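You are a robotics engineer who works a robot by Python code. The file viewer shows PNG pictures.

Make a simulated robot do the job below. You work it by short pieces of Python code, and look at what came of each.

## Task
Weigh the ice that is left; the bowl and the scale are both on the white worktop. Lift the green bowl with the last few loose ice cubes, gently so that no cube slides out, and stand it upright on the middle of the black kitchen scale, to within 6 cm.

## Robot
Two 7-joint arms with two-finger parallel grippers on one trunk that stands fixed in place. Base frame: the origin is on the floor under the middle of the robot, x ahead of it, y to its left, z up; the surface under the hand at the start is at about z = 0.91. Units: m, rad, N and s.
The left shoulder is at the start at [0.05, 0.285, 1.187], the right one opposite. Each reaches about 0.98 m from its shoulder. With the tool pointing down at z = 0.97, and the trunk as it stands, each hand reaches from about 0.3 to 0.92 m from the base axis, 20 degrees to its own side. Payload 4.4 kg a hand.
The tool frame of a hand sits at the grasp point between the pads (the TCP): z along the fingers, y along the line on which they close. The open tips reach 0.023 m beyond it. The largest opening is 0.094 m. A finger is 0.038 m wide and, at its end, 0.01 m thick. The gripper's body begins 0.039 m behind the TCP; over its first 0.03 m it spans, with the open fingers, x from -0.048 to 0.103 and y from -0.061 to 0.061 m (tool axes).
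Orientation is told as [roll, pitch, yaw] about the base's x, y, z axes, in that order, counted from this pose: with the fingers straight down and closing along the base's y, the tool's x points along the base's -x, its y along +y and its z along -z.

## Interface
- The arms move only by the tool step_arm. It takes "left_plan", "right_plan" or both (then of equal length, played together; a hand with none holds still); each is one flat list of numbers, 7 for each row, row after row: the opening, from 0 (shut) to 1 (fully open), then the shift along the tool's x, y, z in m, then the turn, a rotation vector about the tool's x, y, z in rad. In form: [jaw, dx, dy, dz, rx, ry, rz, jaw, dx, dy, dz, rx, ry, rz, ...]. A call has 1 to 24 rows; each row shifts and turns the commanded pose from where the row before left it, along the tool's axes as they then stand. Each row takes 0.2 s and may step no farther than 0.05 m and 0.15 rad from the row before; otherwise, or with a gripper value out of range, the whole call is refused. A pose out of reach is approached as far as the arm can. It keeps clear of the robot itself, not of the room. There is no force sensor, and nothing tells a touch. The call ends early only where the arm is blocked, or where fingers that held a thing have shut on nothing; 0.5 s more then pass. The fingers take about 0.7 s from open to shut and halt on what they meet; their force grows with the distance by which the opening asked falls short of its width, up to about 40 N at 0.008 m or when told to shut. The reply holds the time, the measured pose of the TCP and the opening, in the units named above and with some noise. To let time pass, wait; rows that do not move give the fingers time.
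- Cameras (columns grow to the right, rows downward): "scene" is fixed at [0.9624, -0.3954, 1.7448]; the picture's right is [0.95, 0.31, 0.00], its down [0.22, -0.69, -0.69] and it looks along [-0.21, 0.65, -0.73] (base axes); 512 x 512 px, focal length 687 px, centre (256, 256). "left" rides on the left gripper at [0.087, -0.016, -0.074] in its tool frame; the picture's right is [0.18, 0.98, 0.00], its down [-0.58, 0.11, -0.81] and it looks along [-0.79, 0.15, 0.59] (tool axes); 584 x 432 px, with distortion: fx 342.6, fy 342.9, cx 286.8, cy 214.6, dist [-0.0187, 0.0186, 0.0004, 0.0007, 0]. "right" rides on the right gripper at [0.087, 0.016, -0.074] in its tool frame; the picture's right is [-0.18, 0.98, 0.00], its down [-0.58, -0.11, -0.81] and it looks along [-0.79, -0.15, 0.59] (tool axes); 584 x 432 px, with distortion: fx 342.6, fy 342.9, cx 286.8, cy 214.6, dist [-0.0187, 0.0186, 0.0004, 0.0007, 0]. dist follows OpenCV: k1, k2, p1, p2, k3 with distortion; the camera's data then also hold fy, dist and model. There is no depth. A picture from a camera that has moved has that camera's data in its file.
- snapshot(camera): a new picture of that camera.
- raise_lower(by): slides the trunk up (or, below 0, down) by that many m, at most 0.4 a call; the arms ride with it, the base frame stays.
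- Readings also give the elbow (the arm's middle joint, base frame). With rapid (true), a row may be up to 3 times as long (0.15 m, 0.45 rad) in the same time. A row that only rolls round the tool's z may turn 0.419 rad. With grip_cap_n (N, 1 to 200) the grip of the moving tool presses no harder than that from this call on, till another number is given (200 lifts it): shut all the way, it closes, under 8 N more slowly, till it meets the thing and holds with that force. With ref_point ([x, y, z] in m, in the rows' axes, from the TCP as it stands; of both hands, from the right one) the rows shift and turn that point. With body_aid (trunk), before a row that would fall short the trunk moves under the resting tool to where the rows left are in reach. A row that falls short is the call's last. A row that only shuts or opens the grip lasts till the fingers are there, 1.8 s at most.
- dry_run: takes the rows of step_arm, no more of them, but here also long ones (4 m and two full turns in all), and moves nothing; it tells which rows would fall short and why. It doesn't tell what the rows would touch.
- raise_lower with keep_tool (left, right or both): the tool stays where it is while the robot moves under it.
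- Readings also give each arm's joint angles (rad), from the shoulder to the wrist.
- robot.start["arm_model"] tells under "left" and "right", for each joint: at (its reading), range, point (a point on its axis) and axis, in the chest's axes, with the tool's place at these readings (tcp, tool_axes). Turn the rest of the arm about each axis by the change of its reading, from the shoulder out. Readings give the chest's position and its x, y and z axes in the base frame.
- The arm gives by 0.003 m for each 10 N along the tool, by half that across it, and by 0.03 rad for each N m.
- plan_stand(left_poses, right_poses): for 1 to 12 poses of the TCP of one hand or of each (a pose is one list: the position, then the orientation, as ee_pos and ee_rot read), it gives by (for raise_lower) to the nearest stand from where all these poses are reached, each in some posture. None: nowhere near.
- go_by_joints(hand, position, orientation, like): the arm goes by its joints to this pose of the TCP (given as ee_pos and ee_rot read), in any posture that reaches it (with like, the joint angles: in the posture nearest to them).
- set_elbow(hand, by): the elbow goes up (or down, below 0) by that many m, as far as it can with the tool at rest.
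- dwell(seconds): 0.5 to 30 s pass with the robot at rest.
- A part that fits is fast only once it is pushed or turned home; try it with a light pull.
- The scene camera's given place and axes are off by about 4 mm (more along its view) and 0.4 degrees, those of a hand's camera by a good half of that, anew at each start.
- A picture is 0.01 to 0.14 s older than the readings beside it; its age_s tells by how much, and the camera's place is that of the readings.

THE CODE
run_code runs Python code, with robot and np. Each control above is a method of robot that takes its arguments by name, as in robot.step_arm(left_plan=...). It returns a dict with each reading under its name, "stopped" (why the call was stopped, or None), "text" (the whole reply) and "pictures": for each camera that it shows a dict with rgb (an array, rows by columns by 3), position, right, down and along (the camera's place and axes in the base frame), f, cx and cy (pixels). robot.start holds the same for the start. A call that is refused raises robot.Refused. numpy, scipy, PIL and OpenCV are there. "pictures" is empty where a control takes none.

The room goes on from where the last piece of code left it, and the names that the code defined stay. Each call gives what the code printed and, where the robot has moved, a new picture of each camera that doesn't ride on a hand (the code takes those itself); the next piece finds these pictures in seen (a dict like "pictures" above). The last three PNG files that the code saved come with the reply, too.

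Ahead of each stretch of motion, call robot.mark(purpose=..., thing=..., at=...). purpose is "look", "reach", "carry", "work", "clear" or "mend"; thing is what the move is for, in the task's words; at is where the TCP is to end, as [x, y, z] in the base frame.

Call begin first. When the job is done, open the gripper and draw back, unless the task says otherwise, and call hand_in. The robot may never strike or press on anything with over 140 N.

Request:
begin()

```text
The code runs in /workdir/runs/start0.
time: 0.0
left_ee_pos: [0.5642, 0.3416, 1.2321]
left_ee_rot: [-0.002, 0.0, -0.001]
left_width: 0.0942
left_joint angles: [1.669, 0.916, -1.189, 1.749, -1.419, 2.011, -2.264]
left_elbow: [0.3216, 0.6055, 1.2206]
right_ee_pos: [0.5749, -0.1328, 1.1491]
right_ee_rot: [0.0, 0.0, -0.001]
right_width: 0.0941
right_joint angles: [1.585, 0.541, -1.29, 1.738, -1.51, 1.852, -1.932]
right_elbow: [0.4198, -0.4813, 1.1987]
trunk travel left (down, up): [-0.267, 0.297]
chest position: [-0.0006, 0.0006, 1.1875]
chest axes: [[1.0, 0.0, 0.0], [0.0, 1.0, 0.0], [0.0, 0.0, 1.0]]
at 0 s; pictures: scene
```

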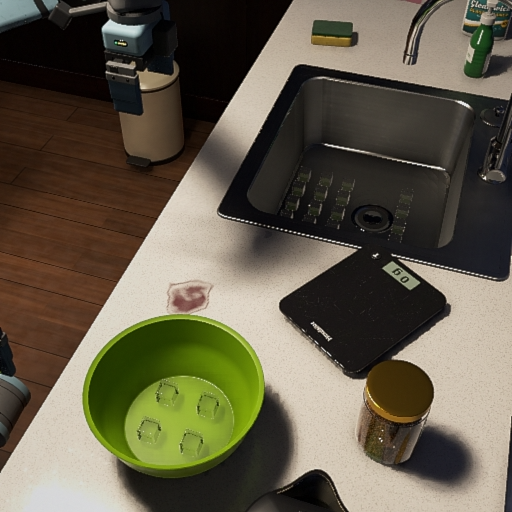

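```python
from PIL import Image
import cv2
print(robot.start.keys())
sc=robot.start['pictures']['scene']
print({k:v for k,v in sc.items() if k!='rgb'})
Image.fromarray(sc['rgb']).resize((1280,1280),Image.LANCZOS).save('scene0.png')
r=robot.snapshot(camera='right'); R0=r['pictures']['right']
l=robot.snapshot(camera='left'); L0=l['pictures']['left']
print({k:v for k,v in R0.items() if k!='rgb'})
Image.fromarray(R0['rgb']).resize((1168,864),Image.LANCZOS).save('r0.png')
Image.fromarray(L0['rgb']).resize((1168,864),Image.LANCZOS).save('l0.png')
print(robot.start['arm_model'])
```

```text
dict_keys(['stopped', 'text', 'time', 'left_ee_pos', 'left_ee_rot', 'left_width', 'left_joint angles', 'left_elbow', 'right_ee_pos', 'right_ee_rot', 'right_width', 'right_joint angles', 'right_elbow', 'trunk travel left (down, up)', 'chest position', 'chest axes', 'pictures', 'arm_model'])
{'position': array([ 0.9624, -0.3954,  1.7448]), 'right': array([0.9514, 0.3079, 0.    ]), 'down': array([ 0.2234, -0.6903, -0.6881]), 'along': array([-0.2119,  0.6547, -0.7256]), 'f': 686.8, 'cx': 256.0, 'cy': 256.0, 'age_s': 0.025}
{'position': array([ 0.4863, -0.1169,  1.2232]), 'right': array([0.1855, 0.9827, 0.    ]), 'down': array([ 0.5812, -0.1097,  0.8063]), 'along': array([ 0.7924, -0.1495, -0.5915]), 'f': 342.6, 'cx': 286.8, 'cy': 214.6, 'fy': 342.9, 'dist': array([-0.0187,  0.0186,  0.0004,  0.0007,  0.    ]), 'model': 'radial', 'age_s': 0.034}
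{'left': {'at': [1.66871, 0.91577, -1.18909, 1.7483, -1.41913, 2.00992, -2.26369], 'range': [[-1.15192, 2.96706], [-0.40143, 2.56563], [-2.56563, 2.56563], [0.03491, 2.51327], [-2.86234, 2.86234], [-2.00713, 2.00713], [-3.00197, 3.00197]], 'point': [[0.05, 0.2094, 0.0], [0.05, 0.285, 0.0], [0.1264, 0.3849, 0.0075], [0.3185, 0.6068, 0.0339], [0.4069, 0.5313, 0.091], [0.5642, 0.3418, 0.2067], [0.5642, 0.3418, 0.1517]], 'axis': [[0.0, -1.0, 0.0], [-0.0978, 0.0, 0.9952], [-0.6062, -0.7931, -0.0596], [0.3848, -0.2269, -0.8947], [-0.5781, 0.6964, -0.4253], [0.7694, 0.6387, 0.0], [-0.0001, 0.0, 1.0]], 'slides': [False, False, False, False, False, False, False], 'tcp': [0.5642, 0.3418, 0.0447], 'tool_axes': [[-1.0, 0.0, -0.0001], [0.0, 1.0, 0.0], [0.0001, 0.0, -1.0]]}, 'right': {'at': [1.58424, 0.54053, -1.28962, 1.73905, -1.50954, 1.85249, -1.93138], 'range': [[-1.15192, 2.96706], [-0.40143, 2.56563], [-2.56563, 2.56563], [0.03491, 2.51327], [-2.86234, 2.86234], [-2.00713, 2.00713], [-3.00197, 3.00197]], 'point': [[0.05, -0.2094, 0.0], [0.05, -0.285, 0.0], [0.158, -0.3498, 0.0014], [0.4199, -0.4847, 0.0105], [0.482, -0.3771, 0.0473], [0.5745, -0.1327, 0.1229], [0.5745, -0.1327, 0.0679]], 'axis': [[0.0, -1.0, 0.0], [0.0134, 0.0, -0.9999], [0.8574, -0.5146, 0.0115], [-0.1556, -0.2379, 0.9588], [0.3401, 0.8983, 0.2781], [-0.9352, 0.3541, 0.0], [0.0001, 0.0001, -1.0]], 'slides': [False, False, False, False, False, False, False], 'tcp': [0.5745, -0.1327, -0.0391], 'tool_axes': [[-1.0, 0.0013, -0.0001], [0.0013, 1.0, 0.0001], [0.0001, 0.0001, -1.0]]}}
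at 0 s; pictures: scene0.png, r0.png, l0.png
```

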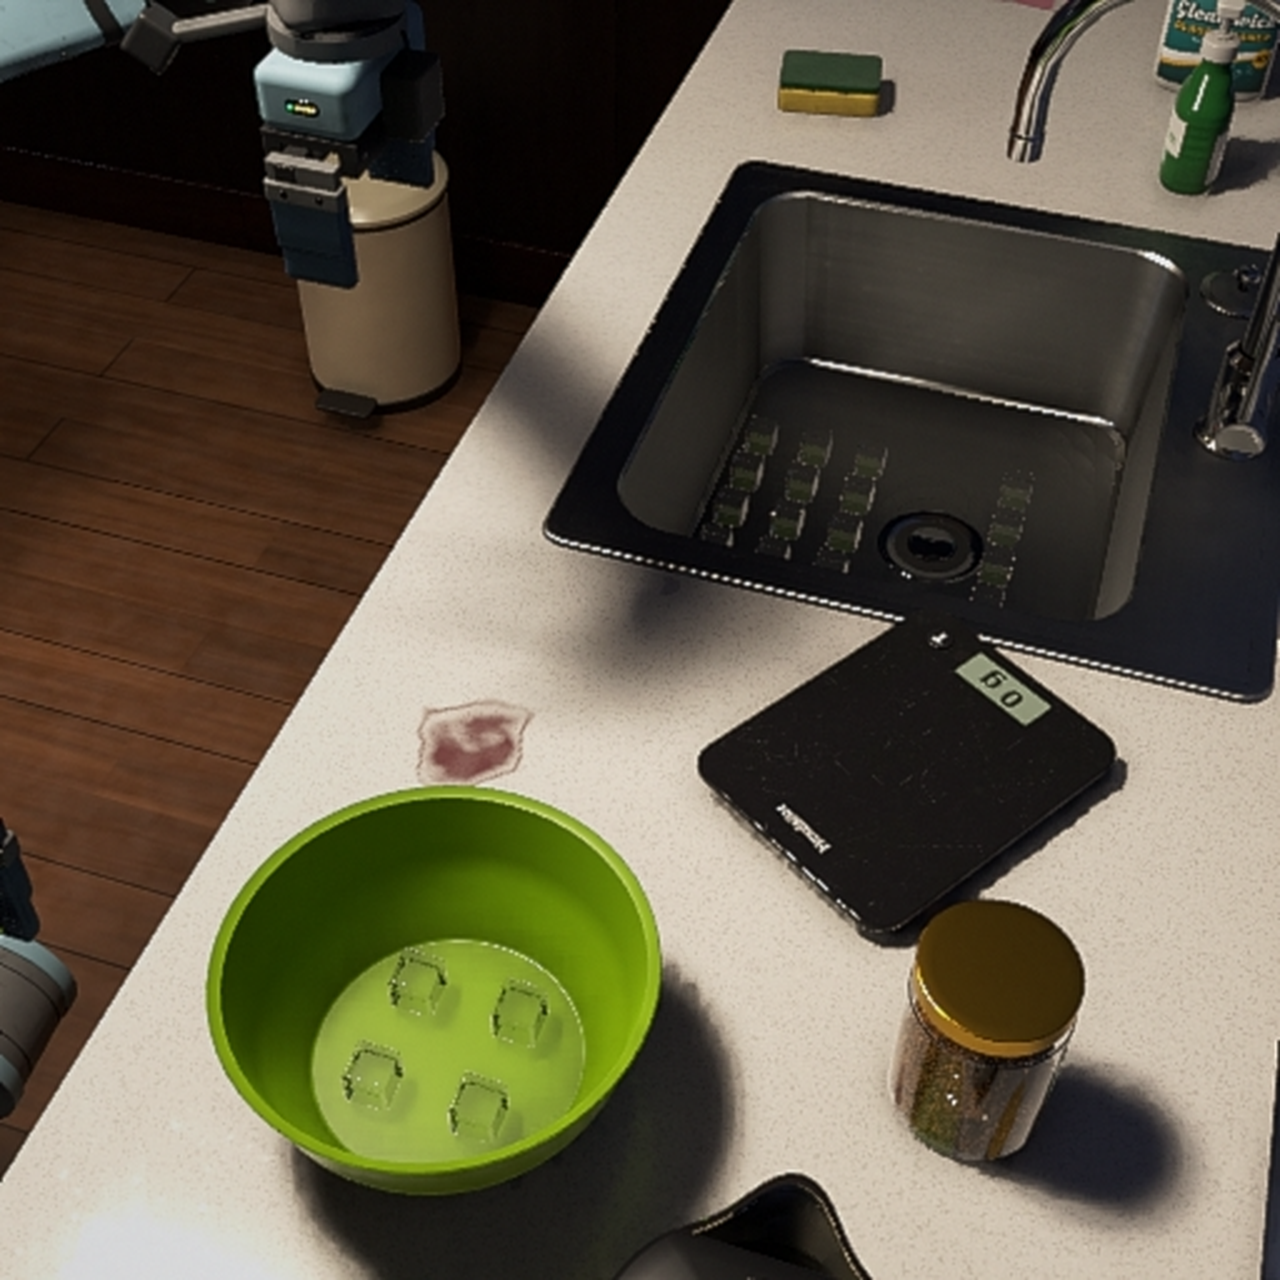

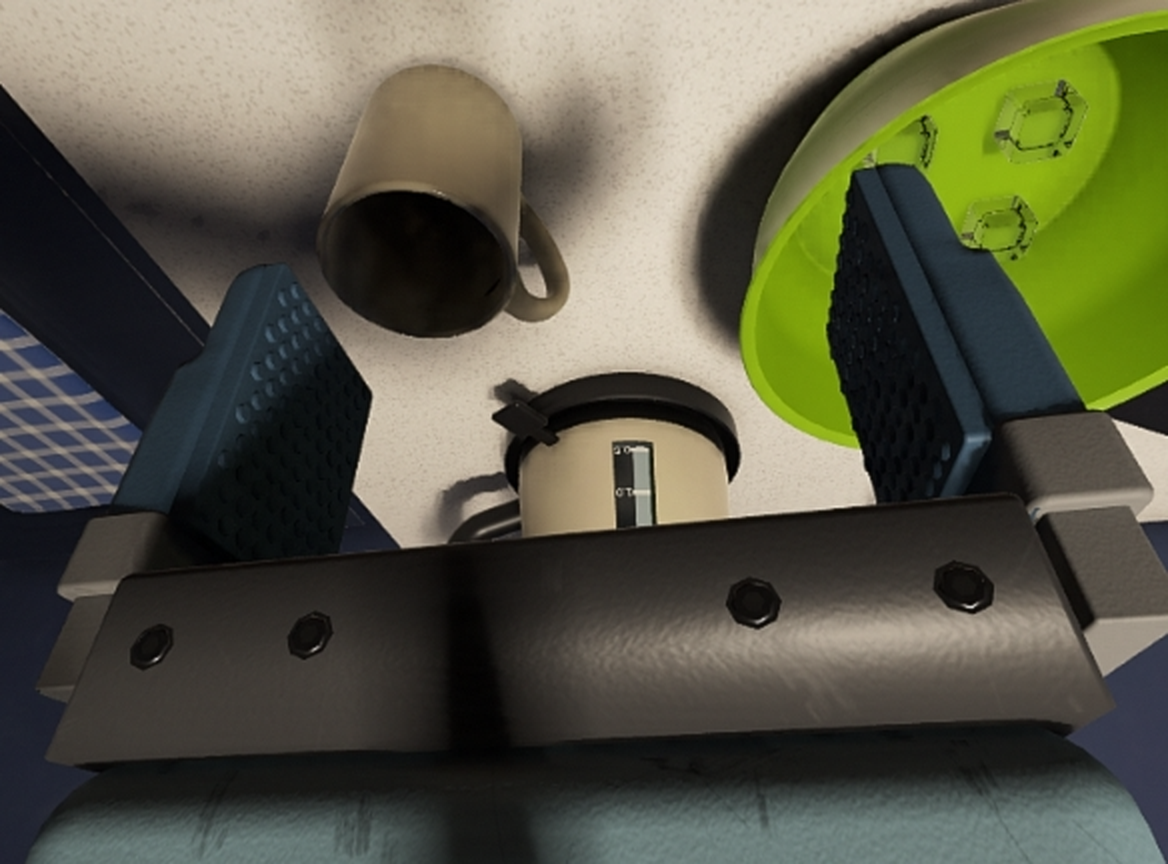

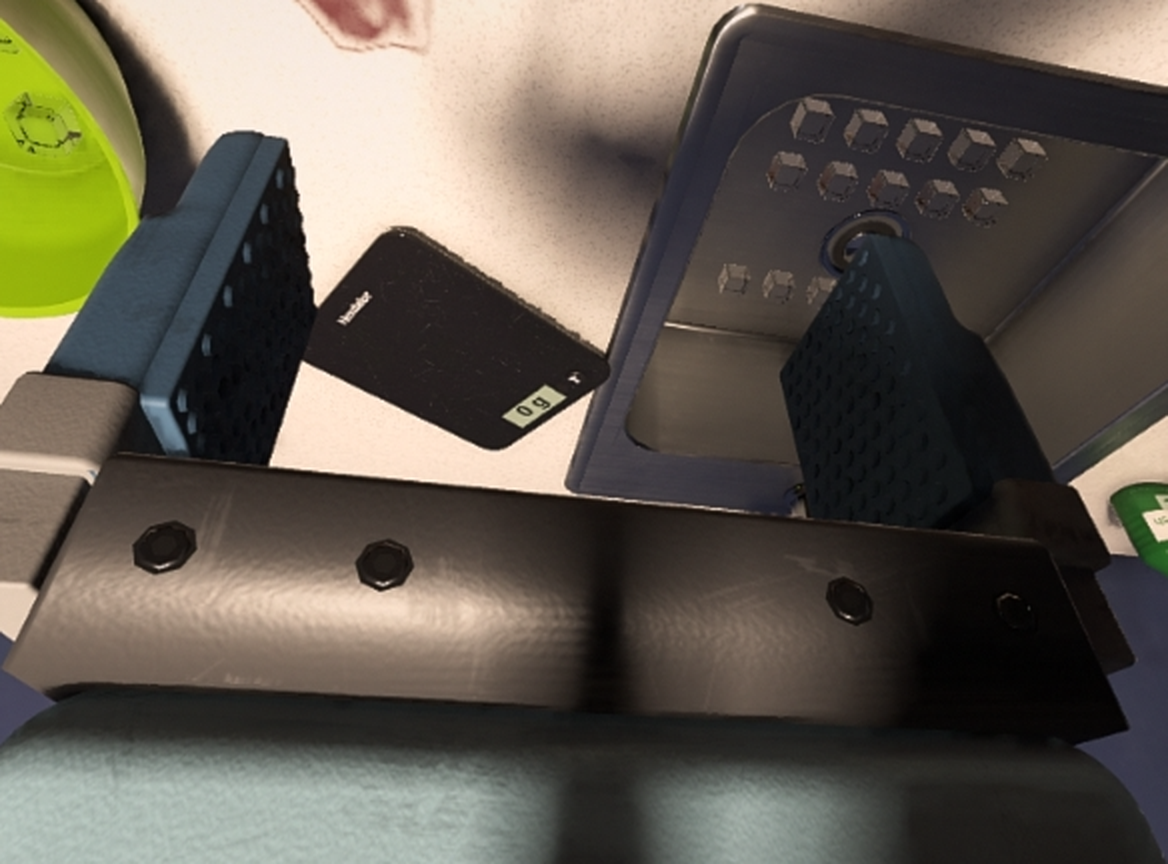

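```python
from scipy.optimize import least_squares
from scipy.spatial.transform import Rotation as Rot
def ray(c,u,v):
    if 'dist' in c:
        K=np.array([[c['f'],0,c['cx']],[0,c['fy'],c['cy']],[0,0,1]])
        x,y=cv2.undistortPoints(np.array([[[u,v]]],float),K,np.array(c['dist']))[0,0]
    else:
        x=(u-c['cx'])/c['f'];y=(v-c['cy'])/c['f']
    d=c['along']+x*c['right']+y*c['down']
    return d/np.linalg.norm(d)
def onz(c,u,v,z):
    d=ray(c,u,v);p=c['position'];return p+d*(z-p[2])/d[2]
def proj(c,P):
    P=np.atleast_2d(P)-c['position']
    X=np.stack([P@c['right'],P@c['down'],P@c['along']],1)
    x=X[:,0]/X[:,2];y=X[:,1]/X[:,2]
    if 'dist' in c:
        k1,k2,p1,p2,k3=c['dist'];r2=x*x+y*y;g=1+k1*r2+k2*r2**2
        x,y=x*g+2*p1*x*y+p2*(r2+2*x*x),y*g+p1*(r2+2*y*y)+2*p2*x*y
    return np.stack([c['cx']+c['f']*x,c['cy']+c.get('fy',c['f'])*y],1)
def tri(obs):
    A=np.zeros((3,3));b=np.zeros(3)
    for c,u,v in obs:
        d=ray(c,u,v);M=np.eye(3)-np.outer(d,d);A+=M;b+=M@c['position']
    P=np.linalg.solve(A,b)
    return P,[np.round(proj(c,P)[0]-[u,v],1) for c,u,v in obs]
np.set_printoptions(precision=4,suppress=True)
S=lambda u,v:(sc,u/2.5,v/2.5)
Lc=lambda u,v:(L0,u/2,v/2)
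Rc=lambda u,v:(R0,u/2,v/2)
print('button',tri([S(938,637),Lc(577,378)]))
print('disp',tri([S(1003,689),Lc(534,407)]))
print('logo',tri([S(803,828),Lc(354,308)]))
print('stain corner',tri([S(532,711),Lc(428,49)]))
print('sink corner',tri([S(547,535),Lc(735,8)]))
rimS=[(207,990),(222,925),(270,857),(345,807),(450,785),(540,802),(610,850),(650,910),(662,970),(645,1040),(590,1108),(510,1155),(410,1174),(320,1156),(250,1105),(217,1045)]
rimR=[(741,330),(752,280),(790,225),(860,150),(950,85),(1050,40),(1150,14),(752,385),(790,425),(845,446)]
rimL=[(20,316),(65,313),(137,225),(125,180),(85,110),(30,40)]
def res(p):
    o=[]
    for F,pts in ((S,rimS),(Rc,rimR),(Lc,rimL)):
        for q in pts:
            P=onz(*F(*q),p[2]);o.append(np.hypot(P[0]-p[0],P[1]-p[1])-p[3])
    return np.array(o)
s=least_squares(res,[0.7,0,1.0,0.11]);print(s.x,res(s.x))
for z in (0.925,0.93,0.935):
    print(z,[onz(*S(*q),z) for q in [(690,765),(930,603),(1125,752),(882,942)]])
```

```text
button (array([0.9099, 0.4077, 0.9272]), [array([ 0.7, -0.9]), array([-0.7, -0.9])])
disp (array([0.9585, 0.3776, 0.9249]), [array([ 0.8, -1.1]), array([-0.7, -1. ])])
logo (array([0.8636, 0.2277, 0.9258]), [array([ 0.5, -0.4]), array([-0.4, -0.5])])
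stain corner (array([0.6712, 0.2782, 0.908 ]), [array([ 0.1, -0.1]), array([-0.1, -0.1])])
sink corner (array([0.6214, 0.4409, 0.9041]), [array([-0.2,  0.1]), array([0.2, 0.3])])
[0.7181 0.0284 1.0057 0.1132] [ 0.0014  0.0011  0.0006  0.0004 -0.0005 -0.0017 -0.0032 -0.0019 -0.0001
  0.0005 -0.0002  0.0001  0.0014  0.002   0.0014  0.0006 -0.0007 -0.0011
 -0.004  -0.0033 -0.0018 -0.0017 -0.0016  0.0008  0.0026  0.0035 -0.0026
 -0.0015  0.0007  0.001   0.0021  0.0057]
0.925 [array([0.7849, 0.2529, 0.925 ]), array([0.8978, 0.4369, 0.925 ]), array([1.0384, 0.3458, 0.925 ]), array([0.9251, 0.163 , 0.925 ])]
0.93 [array([0.786 , 0.2489, 0.93  ]), array([0.8982, 0.4318, 0.93  ]), array([1.0379, 0.3413, 0.93  ]), array([0.9253, 0.1596, 0.93  ])]
0.935 [array([0.7871, 0.245 , 0.935 ]), array([0.8986, 0.4267, 0.935 ]), array([1.0375, 0.3368, 0.935 ]), array([0.9256, 0.1562, 0.935 ])]
at 0 s; pictures: none, as the robot has not moved
```

```python
def circ(cx,cy,z,r,n=180):
    a=np.linspace(0,2*np.pi,n);return np.stack([cx+r*np.cos(a),cy+r*np.sin(a),z+0*a],1)
def over(c,curves,name,box,k=5):
    x0,y0,x1,y1=box
    im=np.array(Image.fromarray(c['rgb']).crop(box).resize(((x1-x0)*k,(y1-y0)*k),Image.BICUBIC))
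    for P,col in curves:
        for u,v in proj(c,P):
            if abs(u)<3000 and abs(v)<3000: cv2.circle(im,(int((u-x0)*k),int((v-y0)*k)),1,col,-1)
    Image.fromarray(im).save(name)
bot=[(313,1060),(335,995),(390,952),(455,939),(520,953),(568,995),(585,1050),(575,1105),(325,1115)]
for z in (0.912,0.916,0.92):
    P=np.array([onz(*S(*q),z) for q in bot])
    f=least_squares(lambda p:np.hypot(P[:,0]-p[0],P[:,1]-p[1])-p[2],[.7,0,.07]);print(z,f.x)
for z in (1.0,1.005,1.01,1.015):
    P=np.array([onz(*S(*q),z) for q in rimS])
    f=least_squares(lambda p:np.hypot(P[:,0]-p[0],P[:,1]-p[1])-p[2],[.7,0,.07]);print(z,f.x)
cv=[(circ(*s.x),(255,0,0)),(circ(s.x[0],s.x[1],0.914,0.074),(0,0,255))]
over(sc,cv,'a.png',(70,300,290,500),5)
over(R0,cv,'b.png',(340,0,584,240),4)
over(L0,cv,'c.png',(0,0,130,180),5)
```

```text
0.912 [0.7157 0.0292 0.0742]
0.916 [0.7169 0.0271 0.0738]
0.92 [0.7181 0.0251 0.0735]
1.0 [0.7154 0.0302 0.1142]
1.005 [0.7171 0.0274 0.1134]
1.01 [0.7188 0.0245 0.1126]
1.015 [0.7204 0.0217 0.1119]
at 0 s; pictures: a.png, b.png, c.png
```

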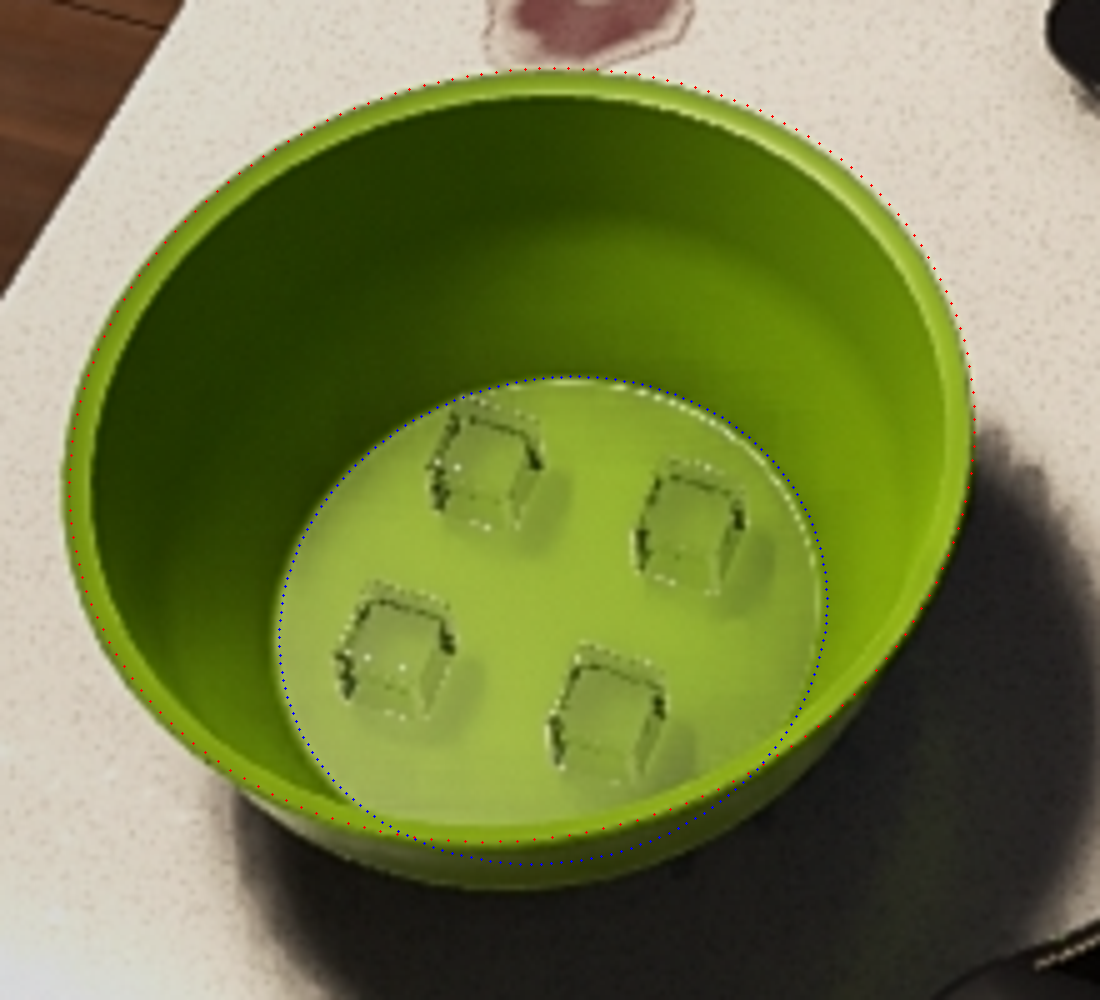

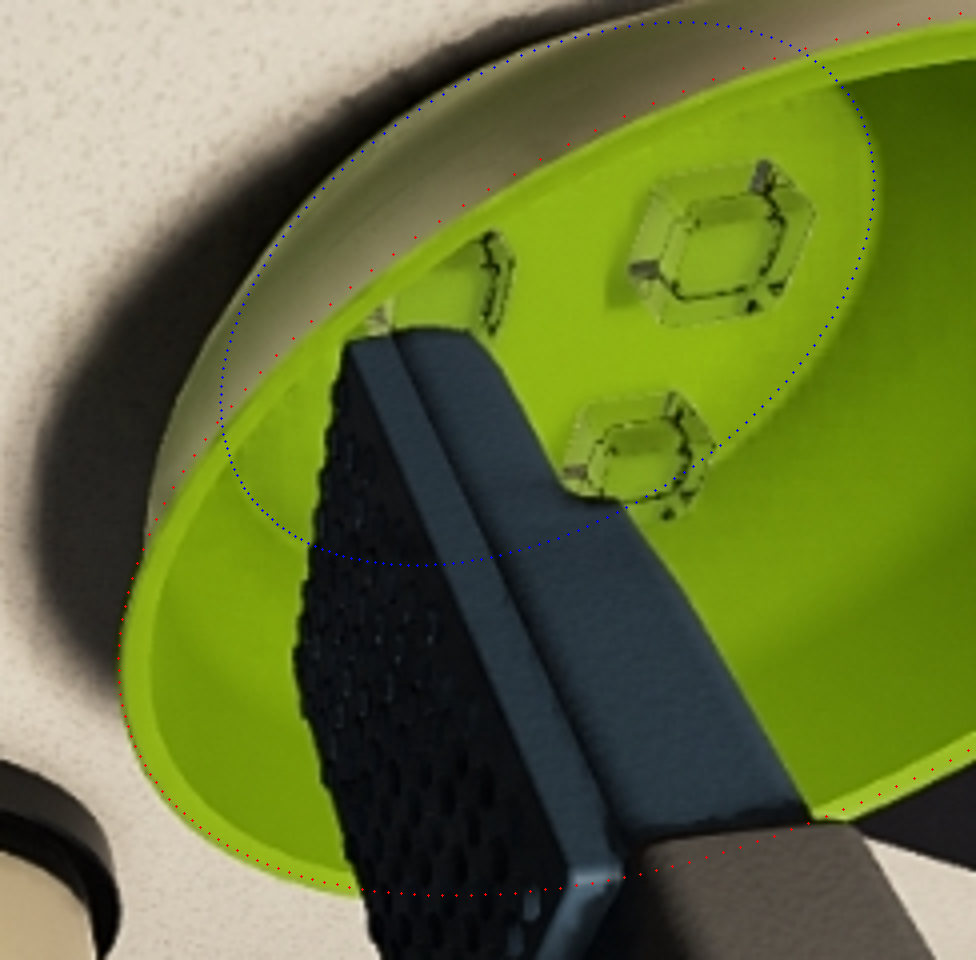

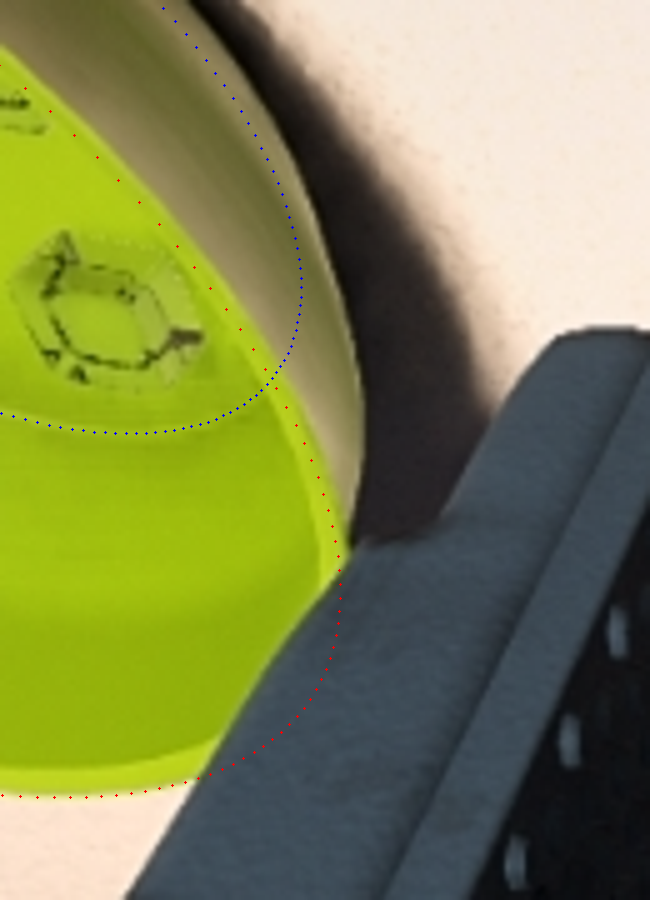

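```python
C=np.array([0.7178,0.0275])
sil=[(sc,70+u/5,300+v/5) for u,v in [(300,832),(400,876),(500,890),(600,877),(700,838),(780,782),(850,712)]]
sil+=[(R0,340+u/4,v/4) for u,v in [(146,530),(158,445),(200,352),(270,245),(350,160),(450,85),(560,35)]]
sil+=[(L0,u/5,v/5) for u,v in [(352,525),(366,430),(355,320),(320,200),(260,85),(195,5)]]
zs=np.arange(0.91,1.006,0.01)
print(zs)
for o in sil:
    print(np.round([np.linalg.norm(onz(*o,z)[:2]-C) for z in zs],3))
print('kink')
for o in [(sc,70+600/5,300+215/5),(sc,70+800/5,300+290/5),(sc,70+890/5,300+430/5),(R0,340+940/4,450/4),(R0,340+780/4,660/4),(R0,340+230/4,655/4),(L0,100/5,610/5)]:
    print(np.round([np.linalg.norm(onz(*o,z)[:2]-C) for z in zs],3))
print('jar front foot',onz(*S(965,1162),0.908))
for z in (1.0,1.02,1.04,1.06): print(z,onz(*S(1000,970),z),np.linalg.norm(onz(*S(916,965),z)-onz(*S(1084,980),z))/2)
for z in (1.08,1.12,1.16): print('spout',onz(*S(800,1175),z))
print('kettle',onz(*Rc(630,372),0.91),'mug',onz(*Rc(420,262),1.0))
```

```text
[0.91 0.92 0.93 0.94 0.95 0.96 0.97 0.98 0.99 1.  ]
[0.087 0.09  0.092 0.095 0.098 0.101 0.105 0.108 0.112 0.116]
[0.082 0.086 0.089 0.094 0.098 0.102 0.106 0.111 0.115 0.119]
[0.079 0.083 0.088 0.093 0.097 0.102 0.107 0.112 0.117 0.121]
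[0.077 0.082 0.087 0.092 0.096 0.101 0.106 0.111 0.116 0.121]
[0.077 0.082 0.086 0.091 0.095 0.1   0.105 0.11  0.114 0.119]
[0.08  0.083 0.087 0.091 0.095 0.099 0.103 0.107 0.112 0.116]
[0.086 0.088 0.091 0.093 0.096 0.099 0.102 0.106 0.11  0.113]
[0.103 0.101 0.099 0.098 0.098 0.099 0.101 0.104 0.107 0.111]
[0.09  0.091 0.092 0.094 0.096 0.099 0.103 0.107 0.112 0.117]
[0.079 0.082 0.086 0.09  0.094 0.099 0.104 0.11  0.116 0.121]
[0.072 0.078 0.084 0.089 0.095 0.101 0.107 0.114 0.12  0.126]
[0.071 0.077 0.084 0.09  0.097 0.103 0.109 0.116 0.122 0.129]
[0.072 0.078 0.085 0.091 0.097 0.104 0.11  0.116 0.123 0.129]
[0.073 0.078 0.084 0.09  0.096 0.102 0.108 0.114 0.121 0.127]
[0.113 0.109 0.106 0.105 0.104 0.104 0.106 0.108 0.111 0.115]
[0.096 0.096 0.097 0.098 0.101 0.104 0.108 0.113 0.118 0.124]
[0.085 0.088 0.092 0.096 0.101 0.107 0.113 0.119 0.126 0.133]
[0.081 0.086 0.092 0.099 0.105 0.112 0.119 0.126 0.133 0.141]
[0.08  0.087 0.094 0.101 0.108 0.116 0.123 0.131 0.138 0.146]
[0.078 0.086 0.093 0.101 0.109 0.116 0.124 0.132 0.139 0.147]
kink
[0.135 0.127 0.12  0.113 0.106 0.099 0.091 0.084 0.077 0.07 ]
[0.125 0.12  0.114 0.109 0.103 0.098 0.094 0.089 0.085 0.082]
[0.109 0.106 0.103 0.1   0.098 0.096 0.094 0.093 0.093 0.092]
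[0.137 0.125 0.114 0.103 0.092 0.082 0.072 0.064 0.057 0.052]
[0.18  0.166 0.151 0.137 0.123 0.108 0.094 0.08  0.065 0.051]
[0.123 0.115 0.108 0.102 0.097 0.092 0.089 0.087 0.086 0.087]
[0.141 0.131 0.121 0.111 0.102 0.094 0.087 0.081 0.077 0.074]
jar front foot [0.9947 0.055  0.908 ]
1.0 [0.9889 0.1139 1.    ] 0.04202143880565294
1.02 [0.9882 0.1002 1.02  ] 0.04089304356382554
1.04 [0.9875 0.0865 1.04  ] 0.03976464832199807
1.06 [0.9868 0.0729 1.06  ] 0.03863625308017066
spout [ 0.9245 -0.0642  1.08  ]
spout [ 0.9268 -0.0841  1.12  ]
spout [ 0.929  -0.1041  1.16  ]
kettle [ 0.8472 -0.1452  0.91  ] mug [ 0.6586 -0.2141  1.    ]
at 0 s; pictures: none, as the robot has not moved
```

```python
from scipy.spatial.transform import Slerp
RB=np.diag([-1.,1,-1])
def toR(e): return Rot.from_euler('xyz',e).as_matrix()@RB
def toE(R): return Rot.from_matrix(R@RB.T).as_euler('xyz')
def rows(p,R,poses):
    out=[]
    for j,q,Q in poses:
        out+= [float(j)]+list(map(float,R.T@(q-p)))+list(map(float,Rot.from_matrix(R.T@Q).as_rotvec()))
        p,R=q,Q
    return out
def gpose(ang,t,C=C,r=0.1045,z=0.988):
    a=np.radians(ang);t=np.radians(t);rh=np.array([np.cos(a),np.sin(a),0]);Z=np.array([0,0,1.])
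    zt=-np.cos(t)*Z-np.sin(t)*rh;yt=np.cos(t)*rh-np.sin(t)*Z
    return np.array([C[0],C[1],z])+r*rh,np.stack([np.cross(yt,zt),yt,zt],1)
p0=np.array(l['left_ee_pos']) if 'left_ee_pos' in l else np.array(robot.start['left_ee_pos'])
Q0=toR(robot.start['left_ee_rot'])
SC=np.array([0.9115,0.2997])
D=np.r_[SC-C,0.017]
for ang in (135,145,160):
    g,G=gpose(ang,13.5)
    up=np.array([0,0,0.05])
    d=robot.dry_run(left_plan=rows(p0,Q0,[(0.6,g-0.07*G[:,2],G),(0.6,g,G),(0,g+up,G),(0,g+D+up*.7,G),(0,g+D,G),(.6,g+D-0.1*G[:,2],G)]))
    print(ang,g,toE(G),g+D,d['text'])
```

```text
135 [0.6439 0.1014 0.988 ] [-0.2356  0.      0.7854] [0.8376 0.3736 1.005 ] every row is in reach
145 [0.6322 0.0874 0.988 ] [-0.2356  0.      0.9599] [0.8259 0.3596 1.005 ] every row is in reach
160 [0.6196 0.0632 0.988 ] [-0.2356  0.      1.2217] [0.8133 0.3354 1.005 ] every row is in reach
at 0 s; pictures: scene
```

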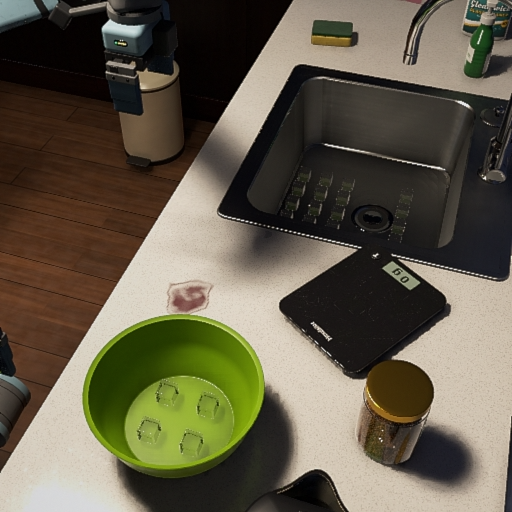

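```python
def bez(P,s):
    P=[np.array(x,float) for x in P]
    while len(P)>1: P=[a*(1-s)+b*s for a,b in zip(P[:-1],P[1:])]
    return P[0]
def curve(P,n,ease=lambda t:0.5-0.5*np.cos(np.pi*t)):
    ss=np.linspace(0,1,400);X=np.array([bez(P,s) for s in ss])
    L=np.r_[0,np.cumsum(np.linalg.norm(np.diff(X,axis=0),axis=1))]
    f=ease(np.arange(1,n+1)/n)
    return [bez(P,np.interp(x*L[-1],L,ss)) for x in f],f
def slerp(A,B,f): return A@Rot.from_rotvec(f*Rot.from_matrix(A.T@B).as_rotvec()).as_matrix()
g,G=gpose(135,13.5)
pre=g-0.06*G[:,2]
pts,f=curve([p0,p0+[0.025,-0.09,-0.04],pre-0.09*G[:,2],pre],14)
JO=0.55
poses=[(1+(JO-1)*x,q,slerp(Q0,G,x)) for q,x in zip(pts,f)]
robot.mark(purpose='reach',thing='green bowl',at=list(map(float,g)))
r=robot.step_arm(left_plan=rows(p0,Q0,poses));print(r['text'],pre,toE(G))
L1=robot.snapshot(camera='left')['pictures']['left']
over(L1,[(circ(*C,1.0055,0.113),(255,0,0)),(circ(*C,1.0055,0.106),(255,0,255)),(circ(*C,0.915,0.074),(0,0,255))],'a.png',(0,0,584,432),2)
```

```text
time: 3.2
left_ee_pos: [0.6329, 0.1131, 1.047]
left_ee_rot: [-0.23, -0.001, 0.78]
left_width: 0.052
left_joint angles: [1.578, 0.559, -1.539, 1.681, -1.637, 1.388, -1.232]
left_elbow: [0.4186, 0.4901, 1.1897]
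right_ee_pos: [0.5749, -0.1328, 1.1491]
right_ee_rot: [0.0, 0.0, -0.001]
right_width: 0.0941
right_joint angles: [1.585, 0.541, -1.29, 1.738, -1.51, 1.854, -1.932]
right_elbow: [0.4198, -0.4813, 1.1987]
left joints allow a turn about the tool's z of: [1.745, -4.189]
trunk travel left (down, up): [-0.267, 0.297]
chest position: [-0.0006, 0.0006, 1.1871]
chest axes: [[1.0, 0.0, 0.0], [0.0, 1.0, 0.0], [0.0, 0.0, 1.0]] [0.634  0.1113 1.0463] [-0.2356  0.      0.7854]
at 3 s; pictures: scene, a.png
```

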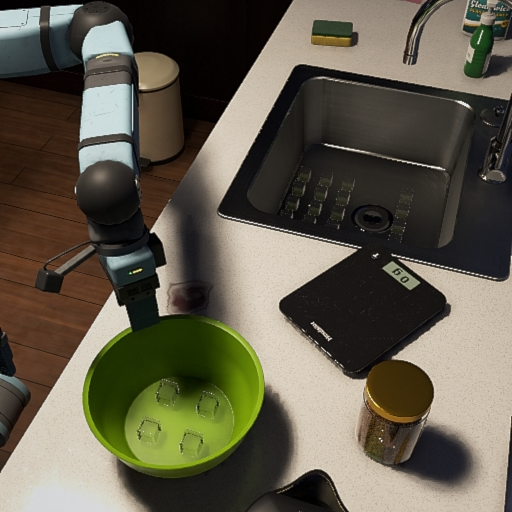

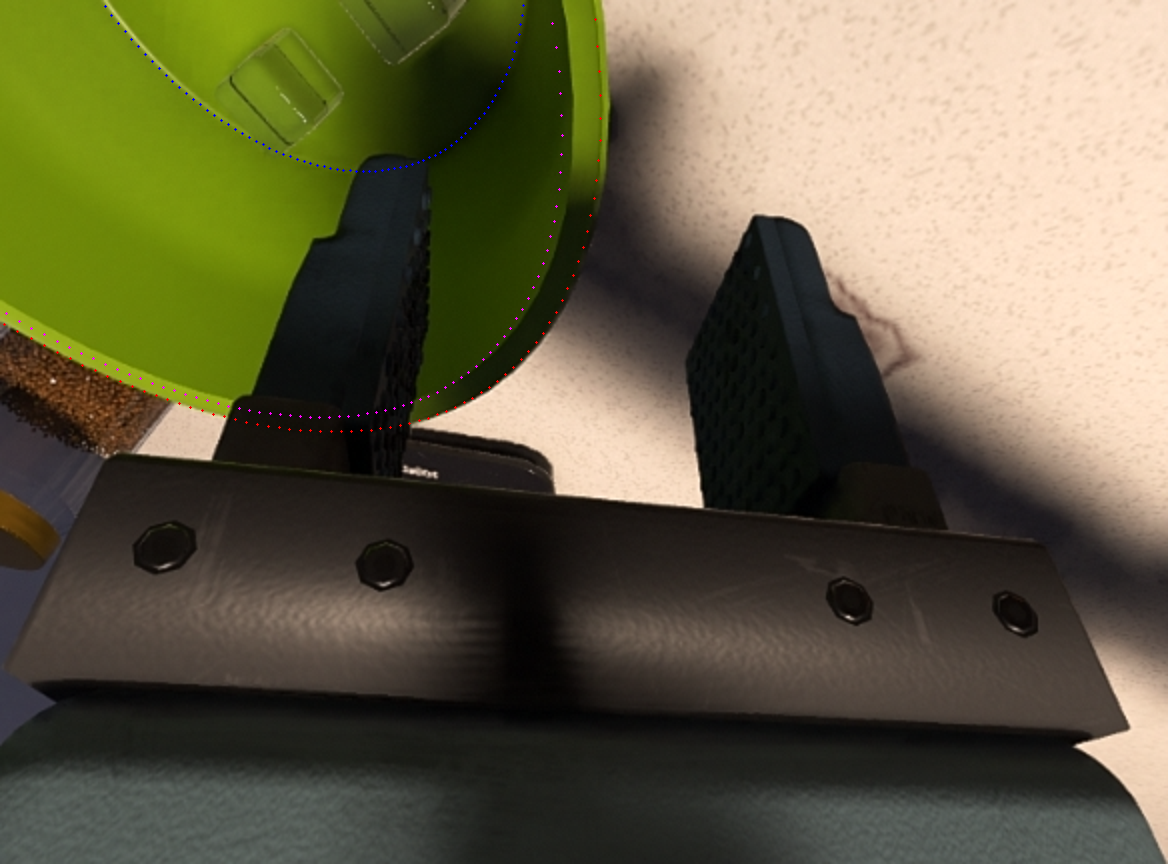

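```python
g,G=gpose(135,13.5,r=0.1055,z=0.987)
pts,f=curve([pre,g],5)
poses=[(JO+(0.4-JO)*x,q,G) for q,x in zip(pts,f)]+[(0.2,g,G),(0.0,g,G)]
robot.mark(purpose='reach',thing='green bowl',at=list(map(float,g)))
r=robot.step_arm(left_plan=rows(pre,G,poses));print(r['text'],g,toE(G))
L2=robot.snapshot(camera='left')['pictures']['left']
cv=[(circ(*C,1.0055,0.113),(255,0,0)),(circ(*C,1.0055,0.106),(255,0,255)),(circ(*C,0.915,0.074),(0,0,255))]
over(L2,cv,'a.png',(0,0,584,432),2)
S2=robot.snapshot(camera='scene')['pictures']['scene']
over(S2,cv,'b.png',(70,280,290,500),4)
```

```text
time: 5.5
left_ee_pos: [0.6441, 0.1032, 0.9867]
left_ee_rot: [-0.238, -0.005, 0.786]
left_width: 0.0093
left_joint angles: [1.499, 0.529, -1.578, 1.639, -1.717, 1.307, -1.229]
left_elbow: [0.4223, 0.4787, 1.1598]
right_ee_pos: [0.5748, -0.1328, 1.1491]
right_ee_rot: [0.0, 0.0, -0.001]
right_width: 0.0941
right_joint angles: [1.585, 0.541, -1.29, 1.738, -1.51, 1.854, -1.932]
right_elbow: [0.4198, -0.4813, 1.1987]
left joints allow a turn about the tool's z of: [1.745, -4.189]
trunk travel left (down, up): [-0.267, 0.297]
chest position: [-0.0007, 0.0006, 1.1871]
chest axes: [[1.0, 0.0, 0.0001], [0.0, 1.0, 0.0], [-0.0001, 0.0, 1.0]] [0.6432 0.1021 0.987 ] [-0.2356  0.      0.7854]
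at 6 s; pictures: scene, a.png, b.png
```

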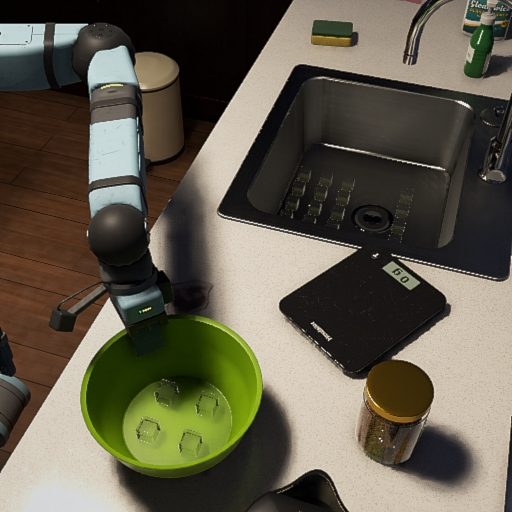

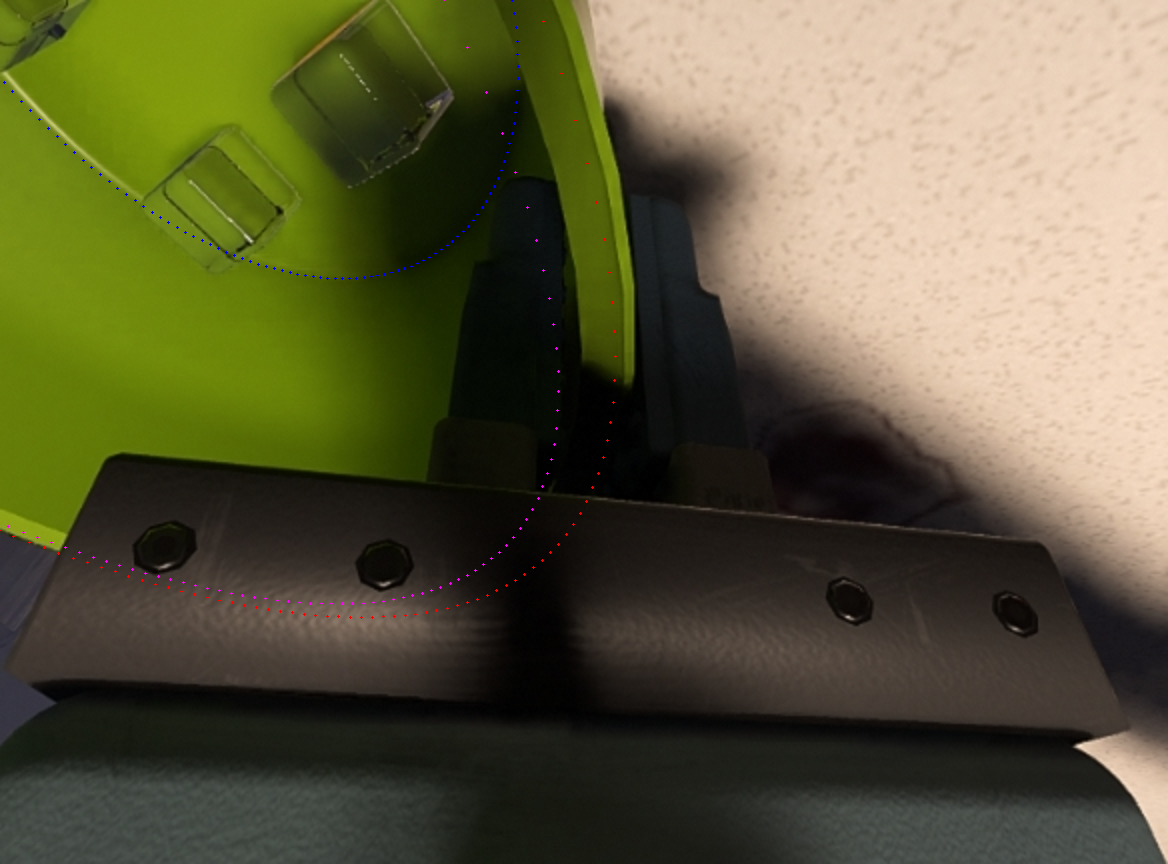

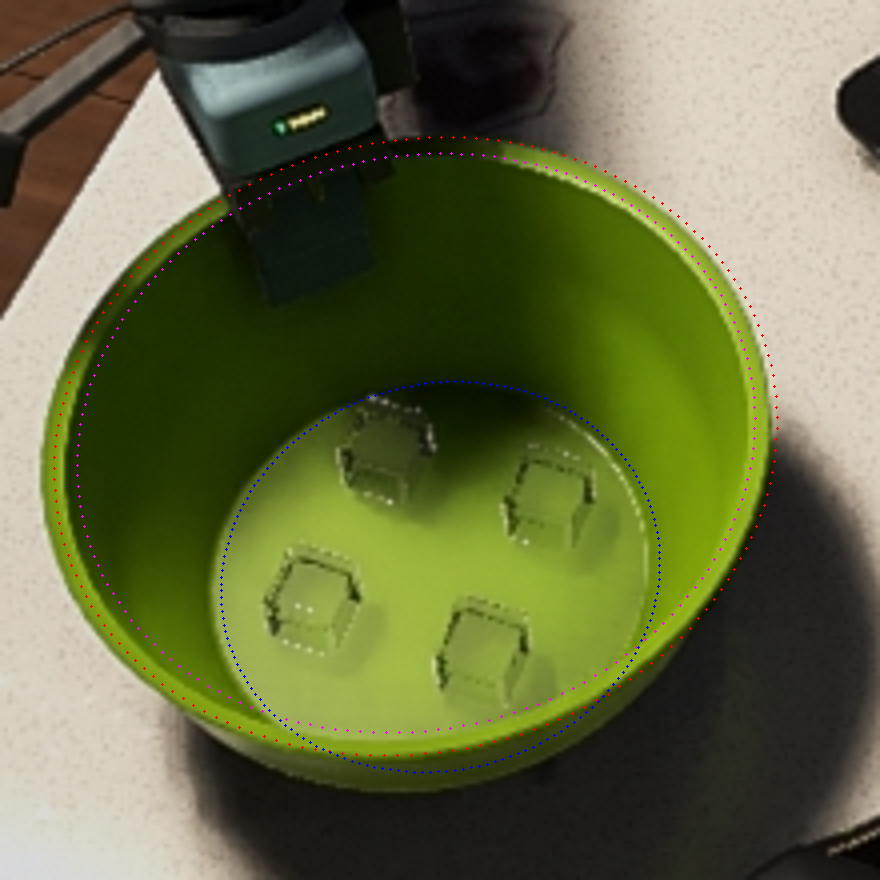

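```python
C1=C+[-0.002,0.0]
place=g+np.r_[SC-C1,0.017]
robot.mark(purpose='carry',thing='green bowl',at=list(map(float,place)))
lift=g+[0.003,0.006,0.055]
pts,f=curve([g,g+[0,0,0.035],lift],7)
r=robot.step_arm(left_plan=rows(g,G,[(0,q,G) for q in pts]));print(r['text'],lift)
L3=robot.snapshot(camera='left')['pictures']['left']
S3=robot.snapshot(camera='scene')['pictures']['scene']
d=lift-g+np.r_[C1-C,0]
cv3=[(P+d,c) for P,c in cv]
over(L3,cv3,'a.png',(0,0,584,432),2)
over(S3,cv3,'b.png',(60,260,280,480),4)
```

```text
time: 7.2
left_ee_pos: [0.6467, 0.1096, 1.0406]
left_ee_rot: [-0.234, -0.001, 0.788]
left_width: 0.0141
left_joint angles: [1.564, 0.536, -1.532, 1.637, -1.651, 1.384, -1.246]
left_elbow: [0.4215, 0.4857, 1.1871]
right_ee_pos: [0.5748, -0.1327, 1.1491]
right_ee_rot: [0.0, 0.0, -0.001]
right_width: 0.0941
right_joint angles: [1.585, 0.541, -1.29, 1.738, -1.51, 1.854, -1.932]
right_elbow: [0.4198, -0.4813, 1.1987]
left joints allow a turn about the tool's z of: [1.745, -4.189]
trunk travel left (down, up): [-0.267, 0.297]
chest position: [-0.0007, 0.0006, 1.1871]
chest axes: [[1.0, 0.0, 0.0001], [0.0, 1.0, 0.0], [-0.0001, 0.0, 1.0]] [0.6462 0.1081 1.042 ]
at 7 s; pictures: scene, a.png, b.png
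```

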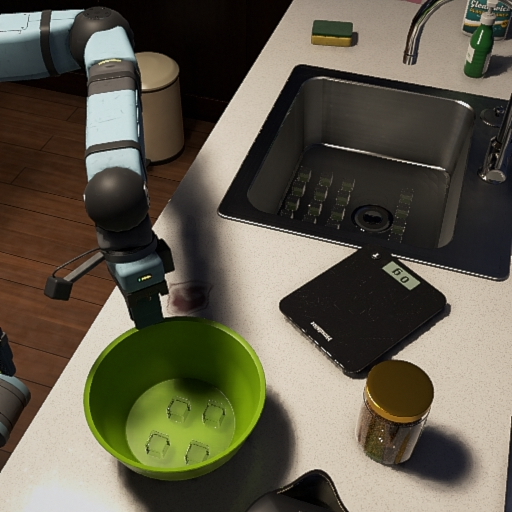

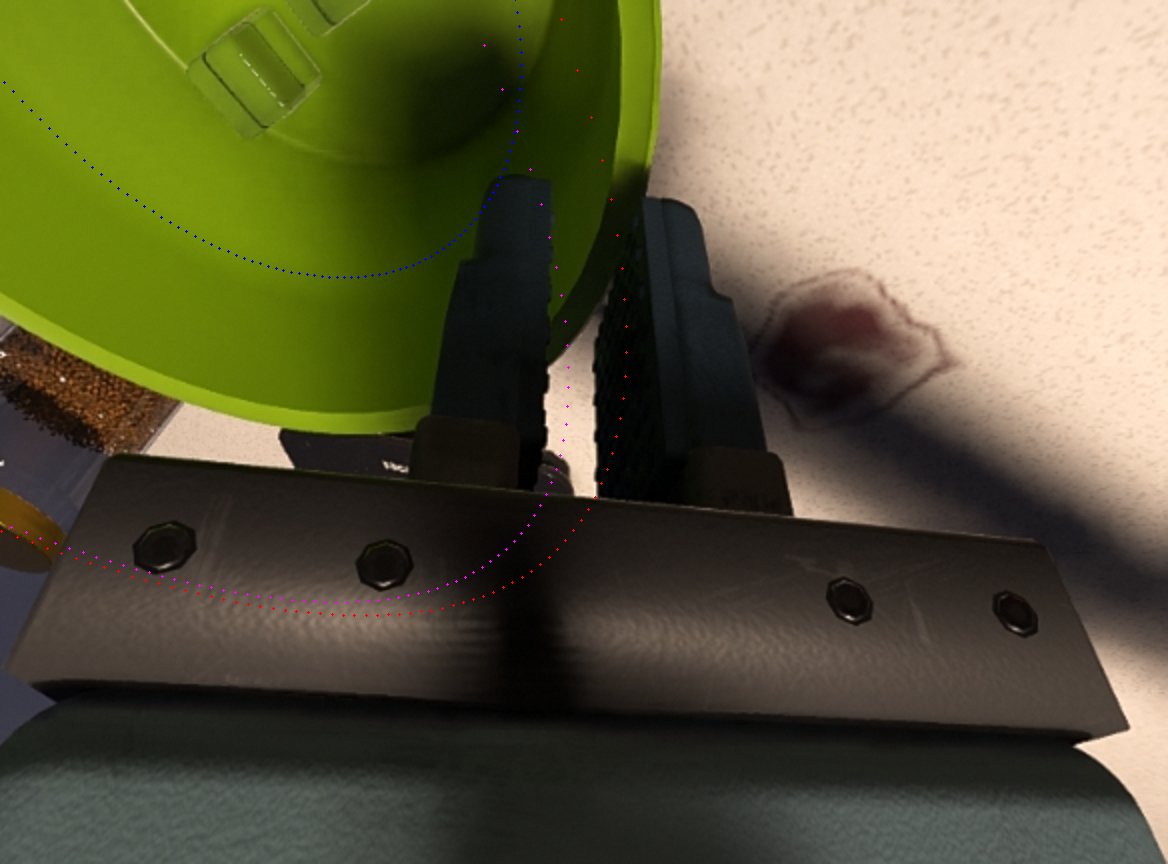

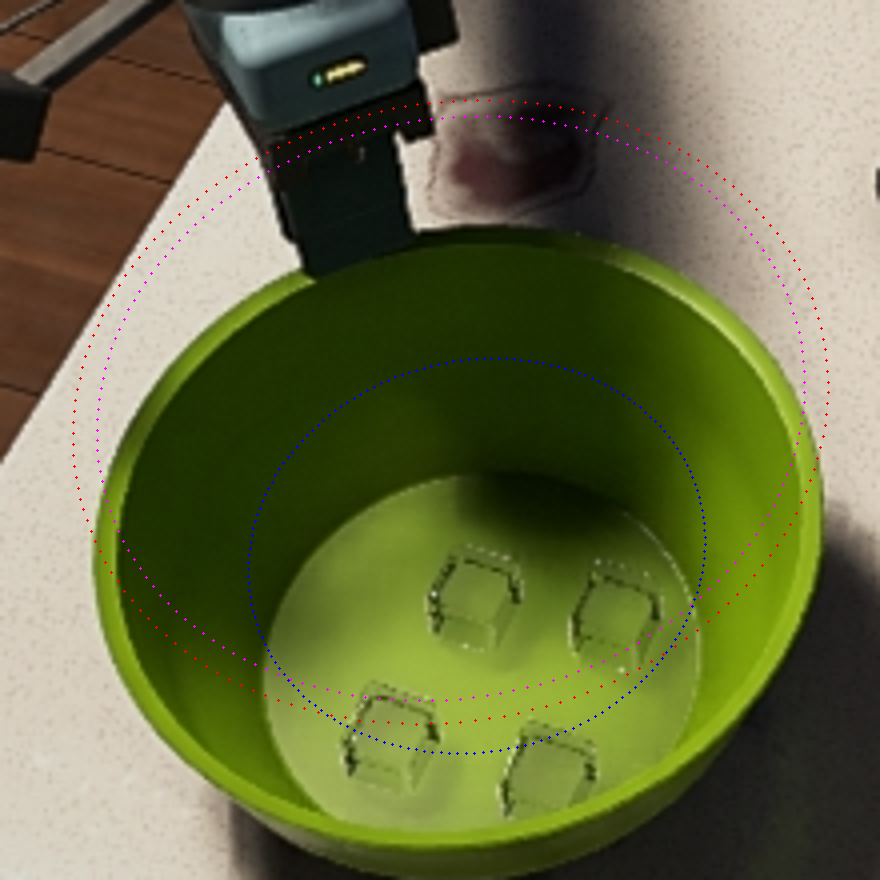

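```python
print(r['stopped'])
a=robot.snapshot(camera='left');print(a['text'],a.keys())
L4=a['pictures']['left'];print(L4['age_s'],L3['age_s'])
S4=robot.snapshot(camera='scene')['pictures']['scene']
over(L4,cv,'a.png',(0,0,584,432),2)
over(S4,cv,'b.png',(70,280,290,500),4)
```

```text
None
taken dict_keys(['stopped', 'text', 'taken', 'pictures'])
0.041 0.041
at 7 s; pictures: a.png, b.png
```

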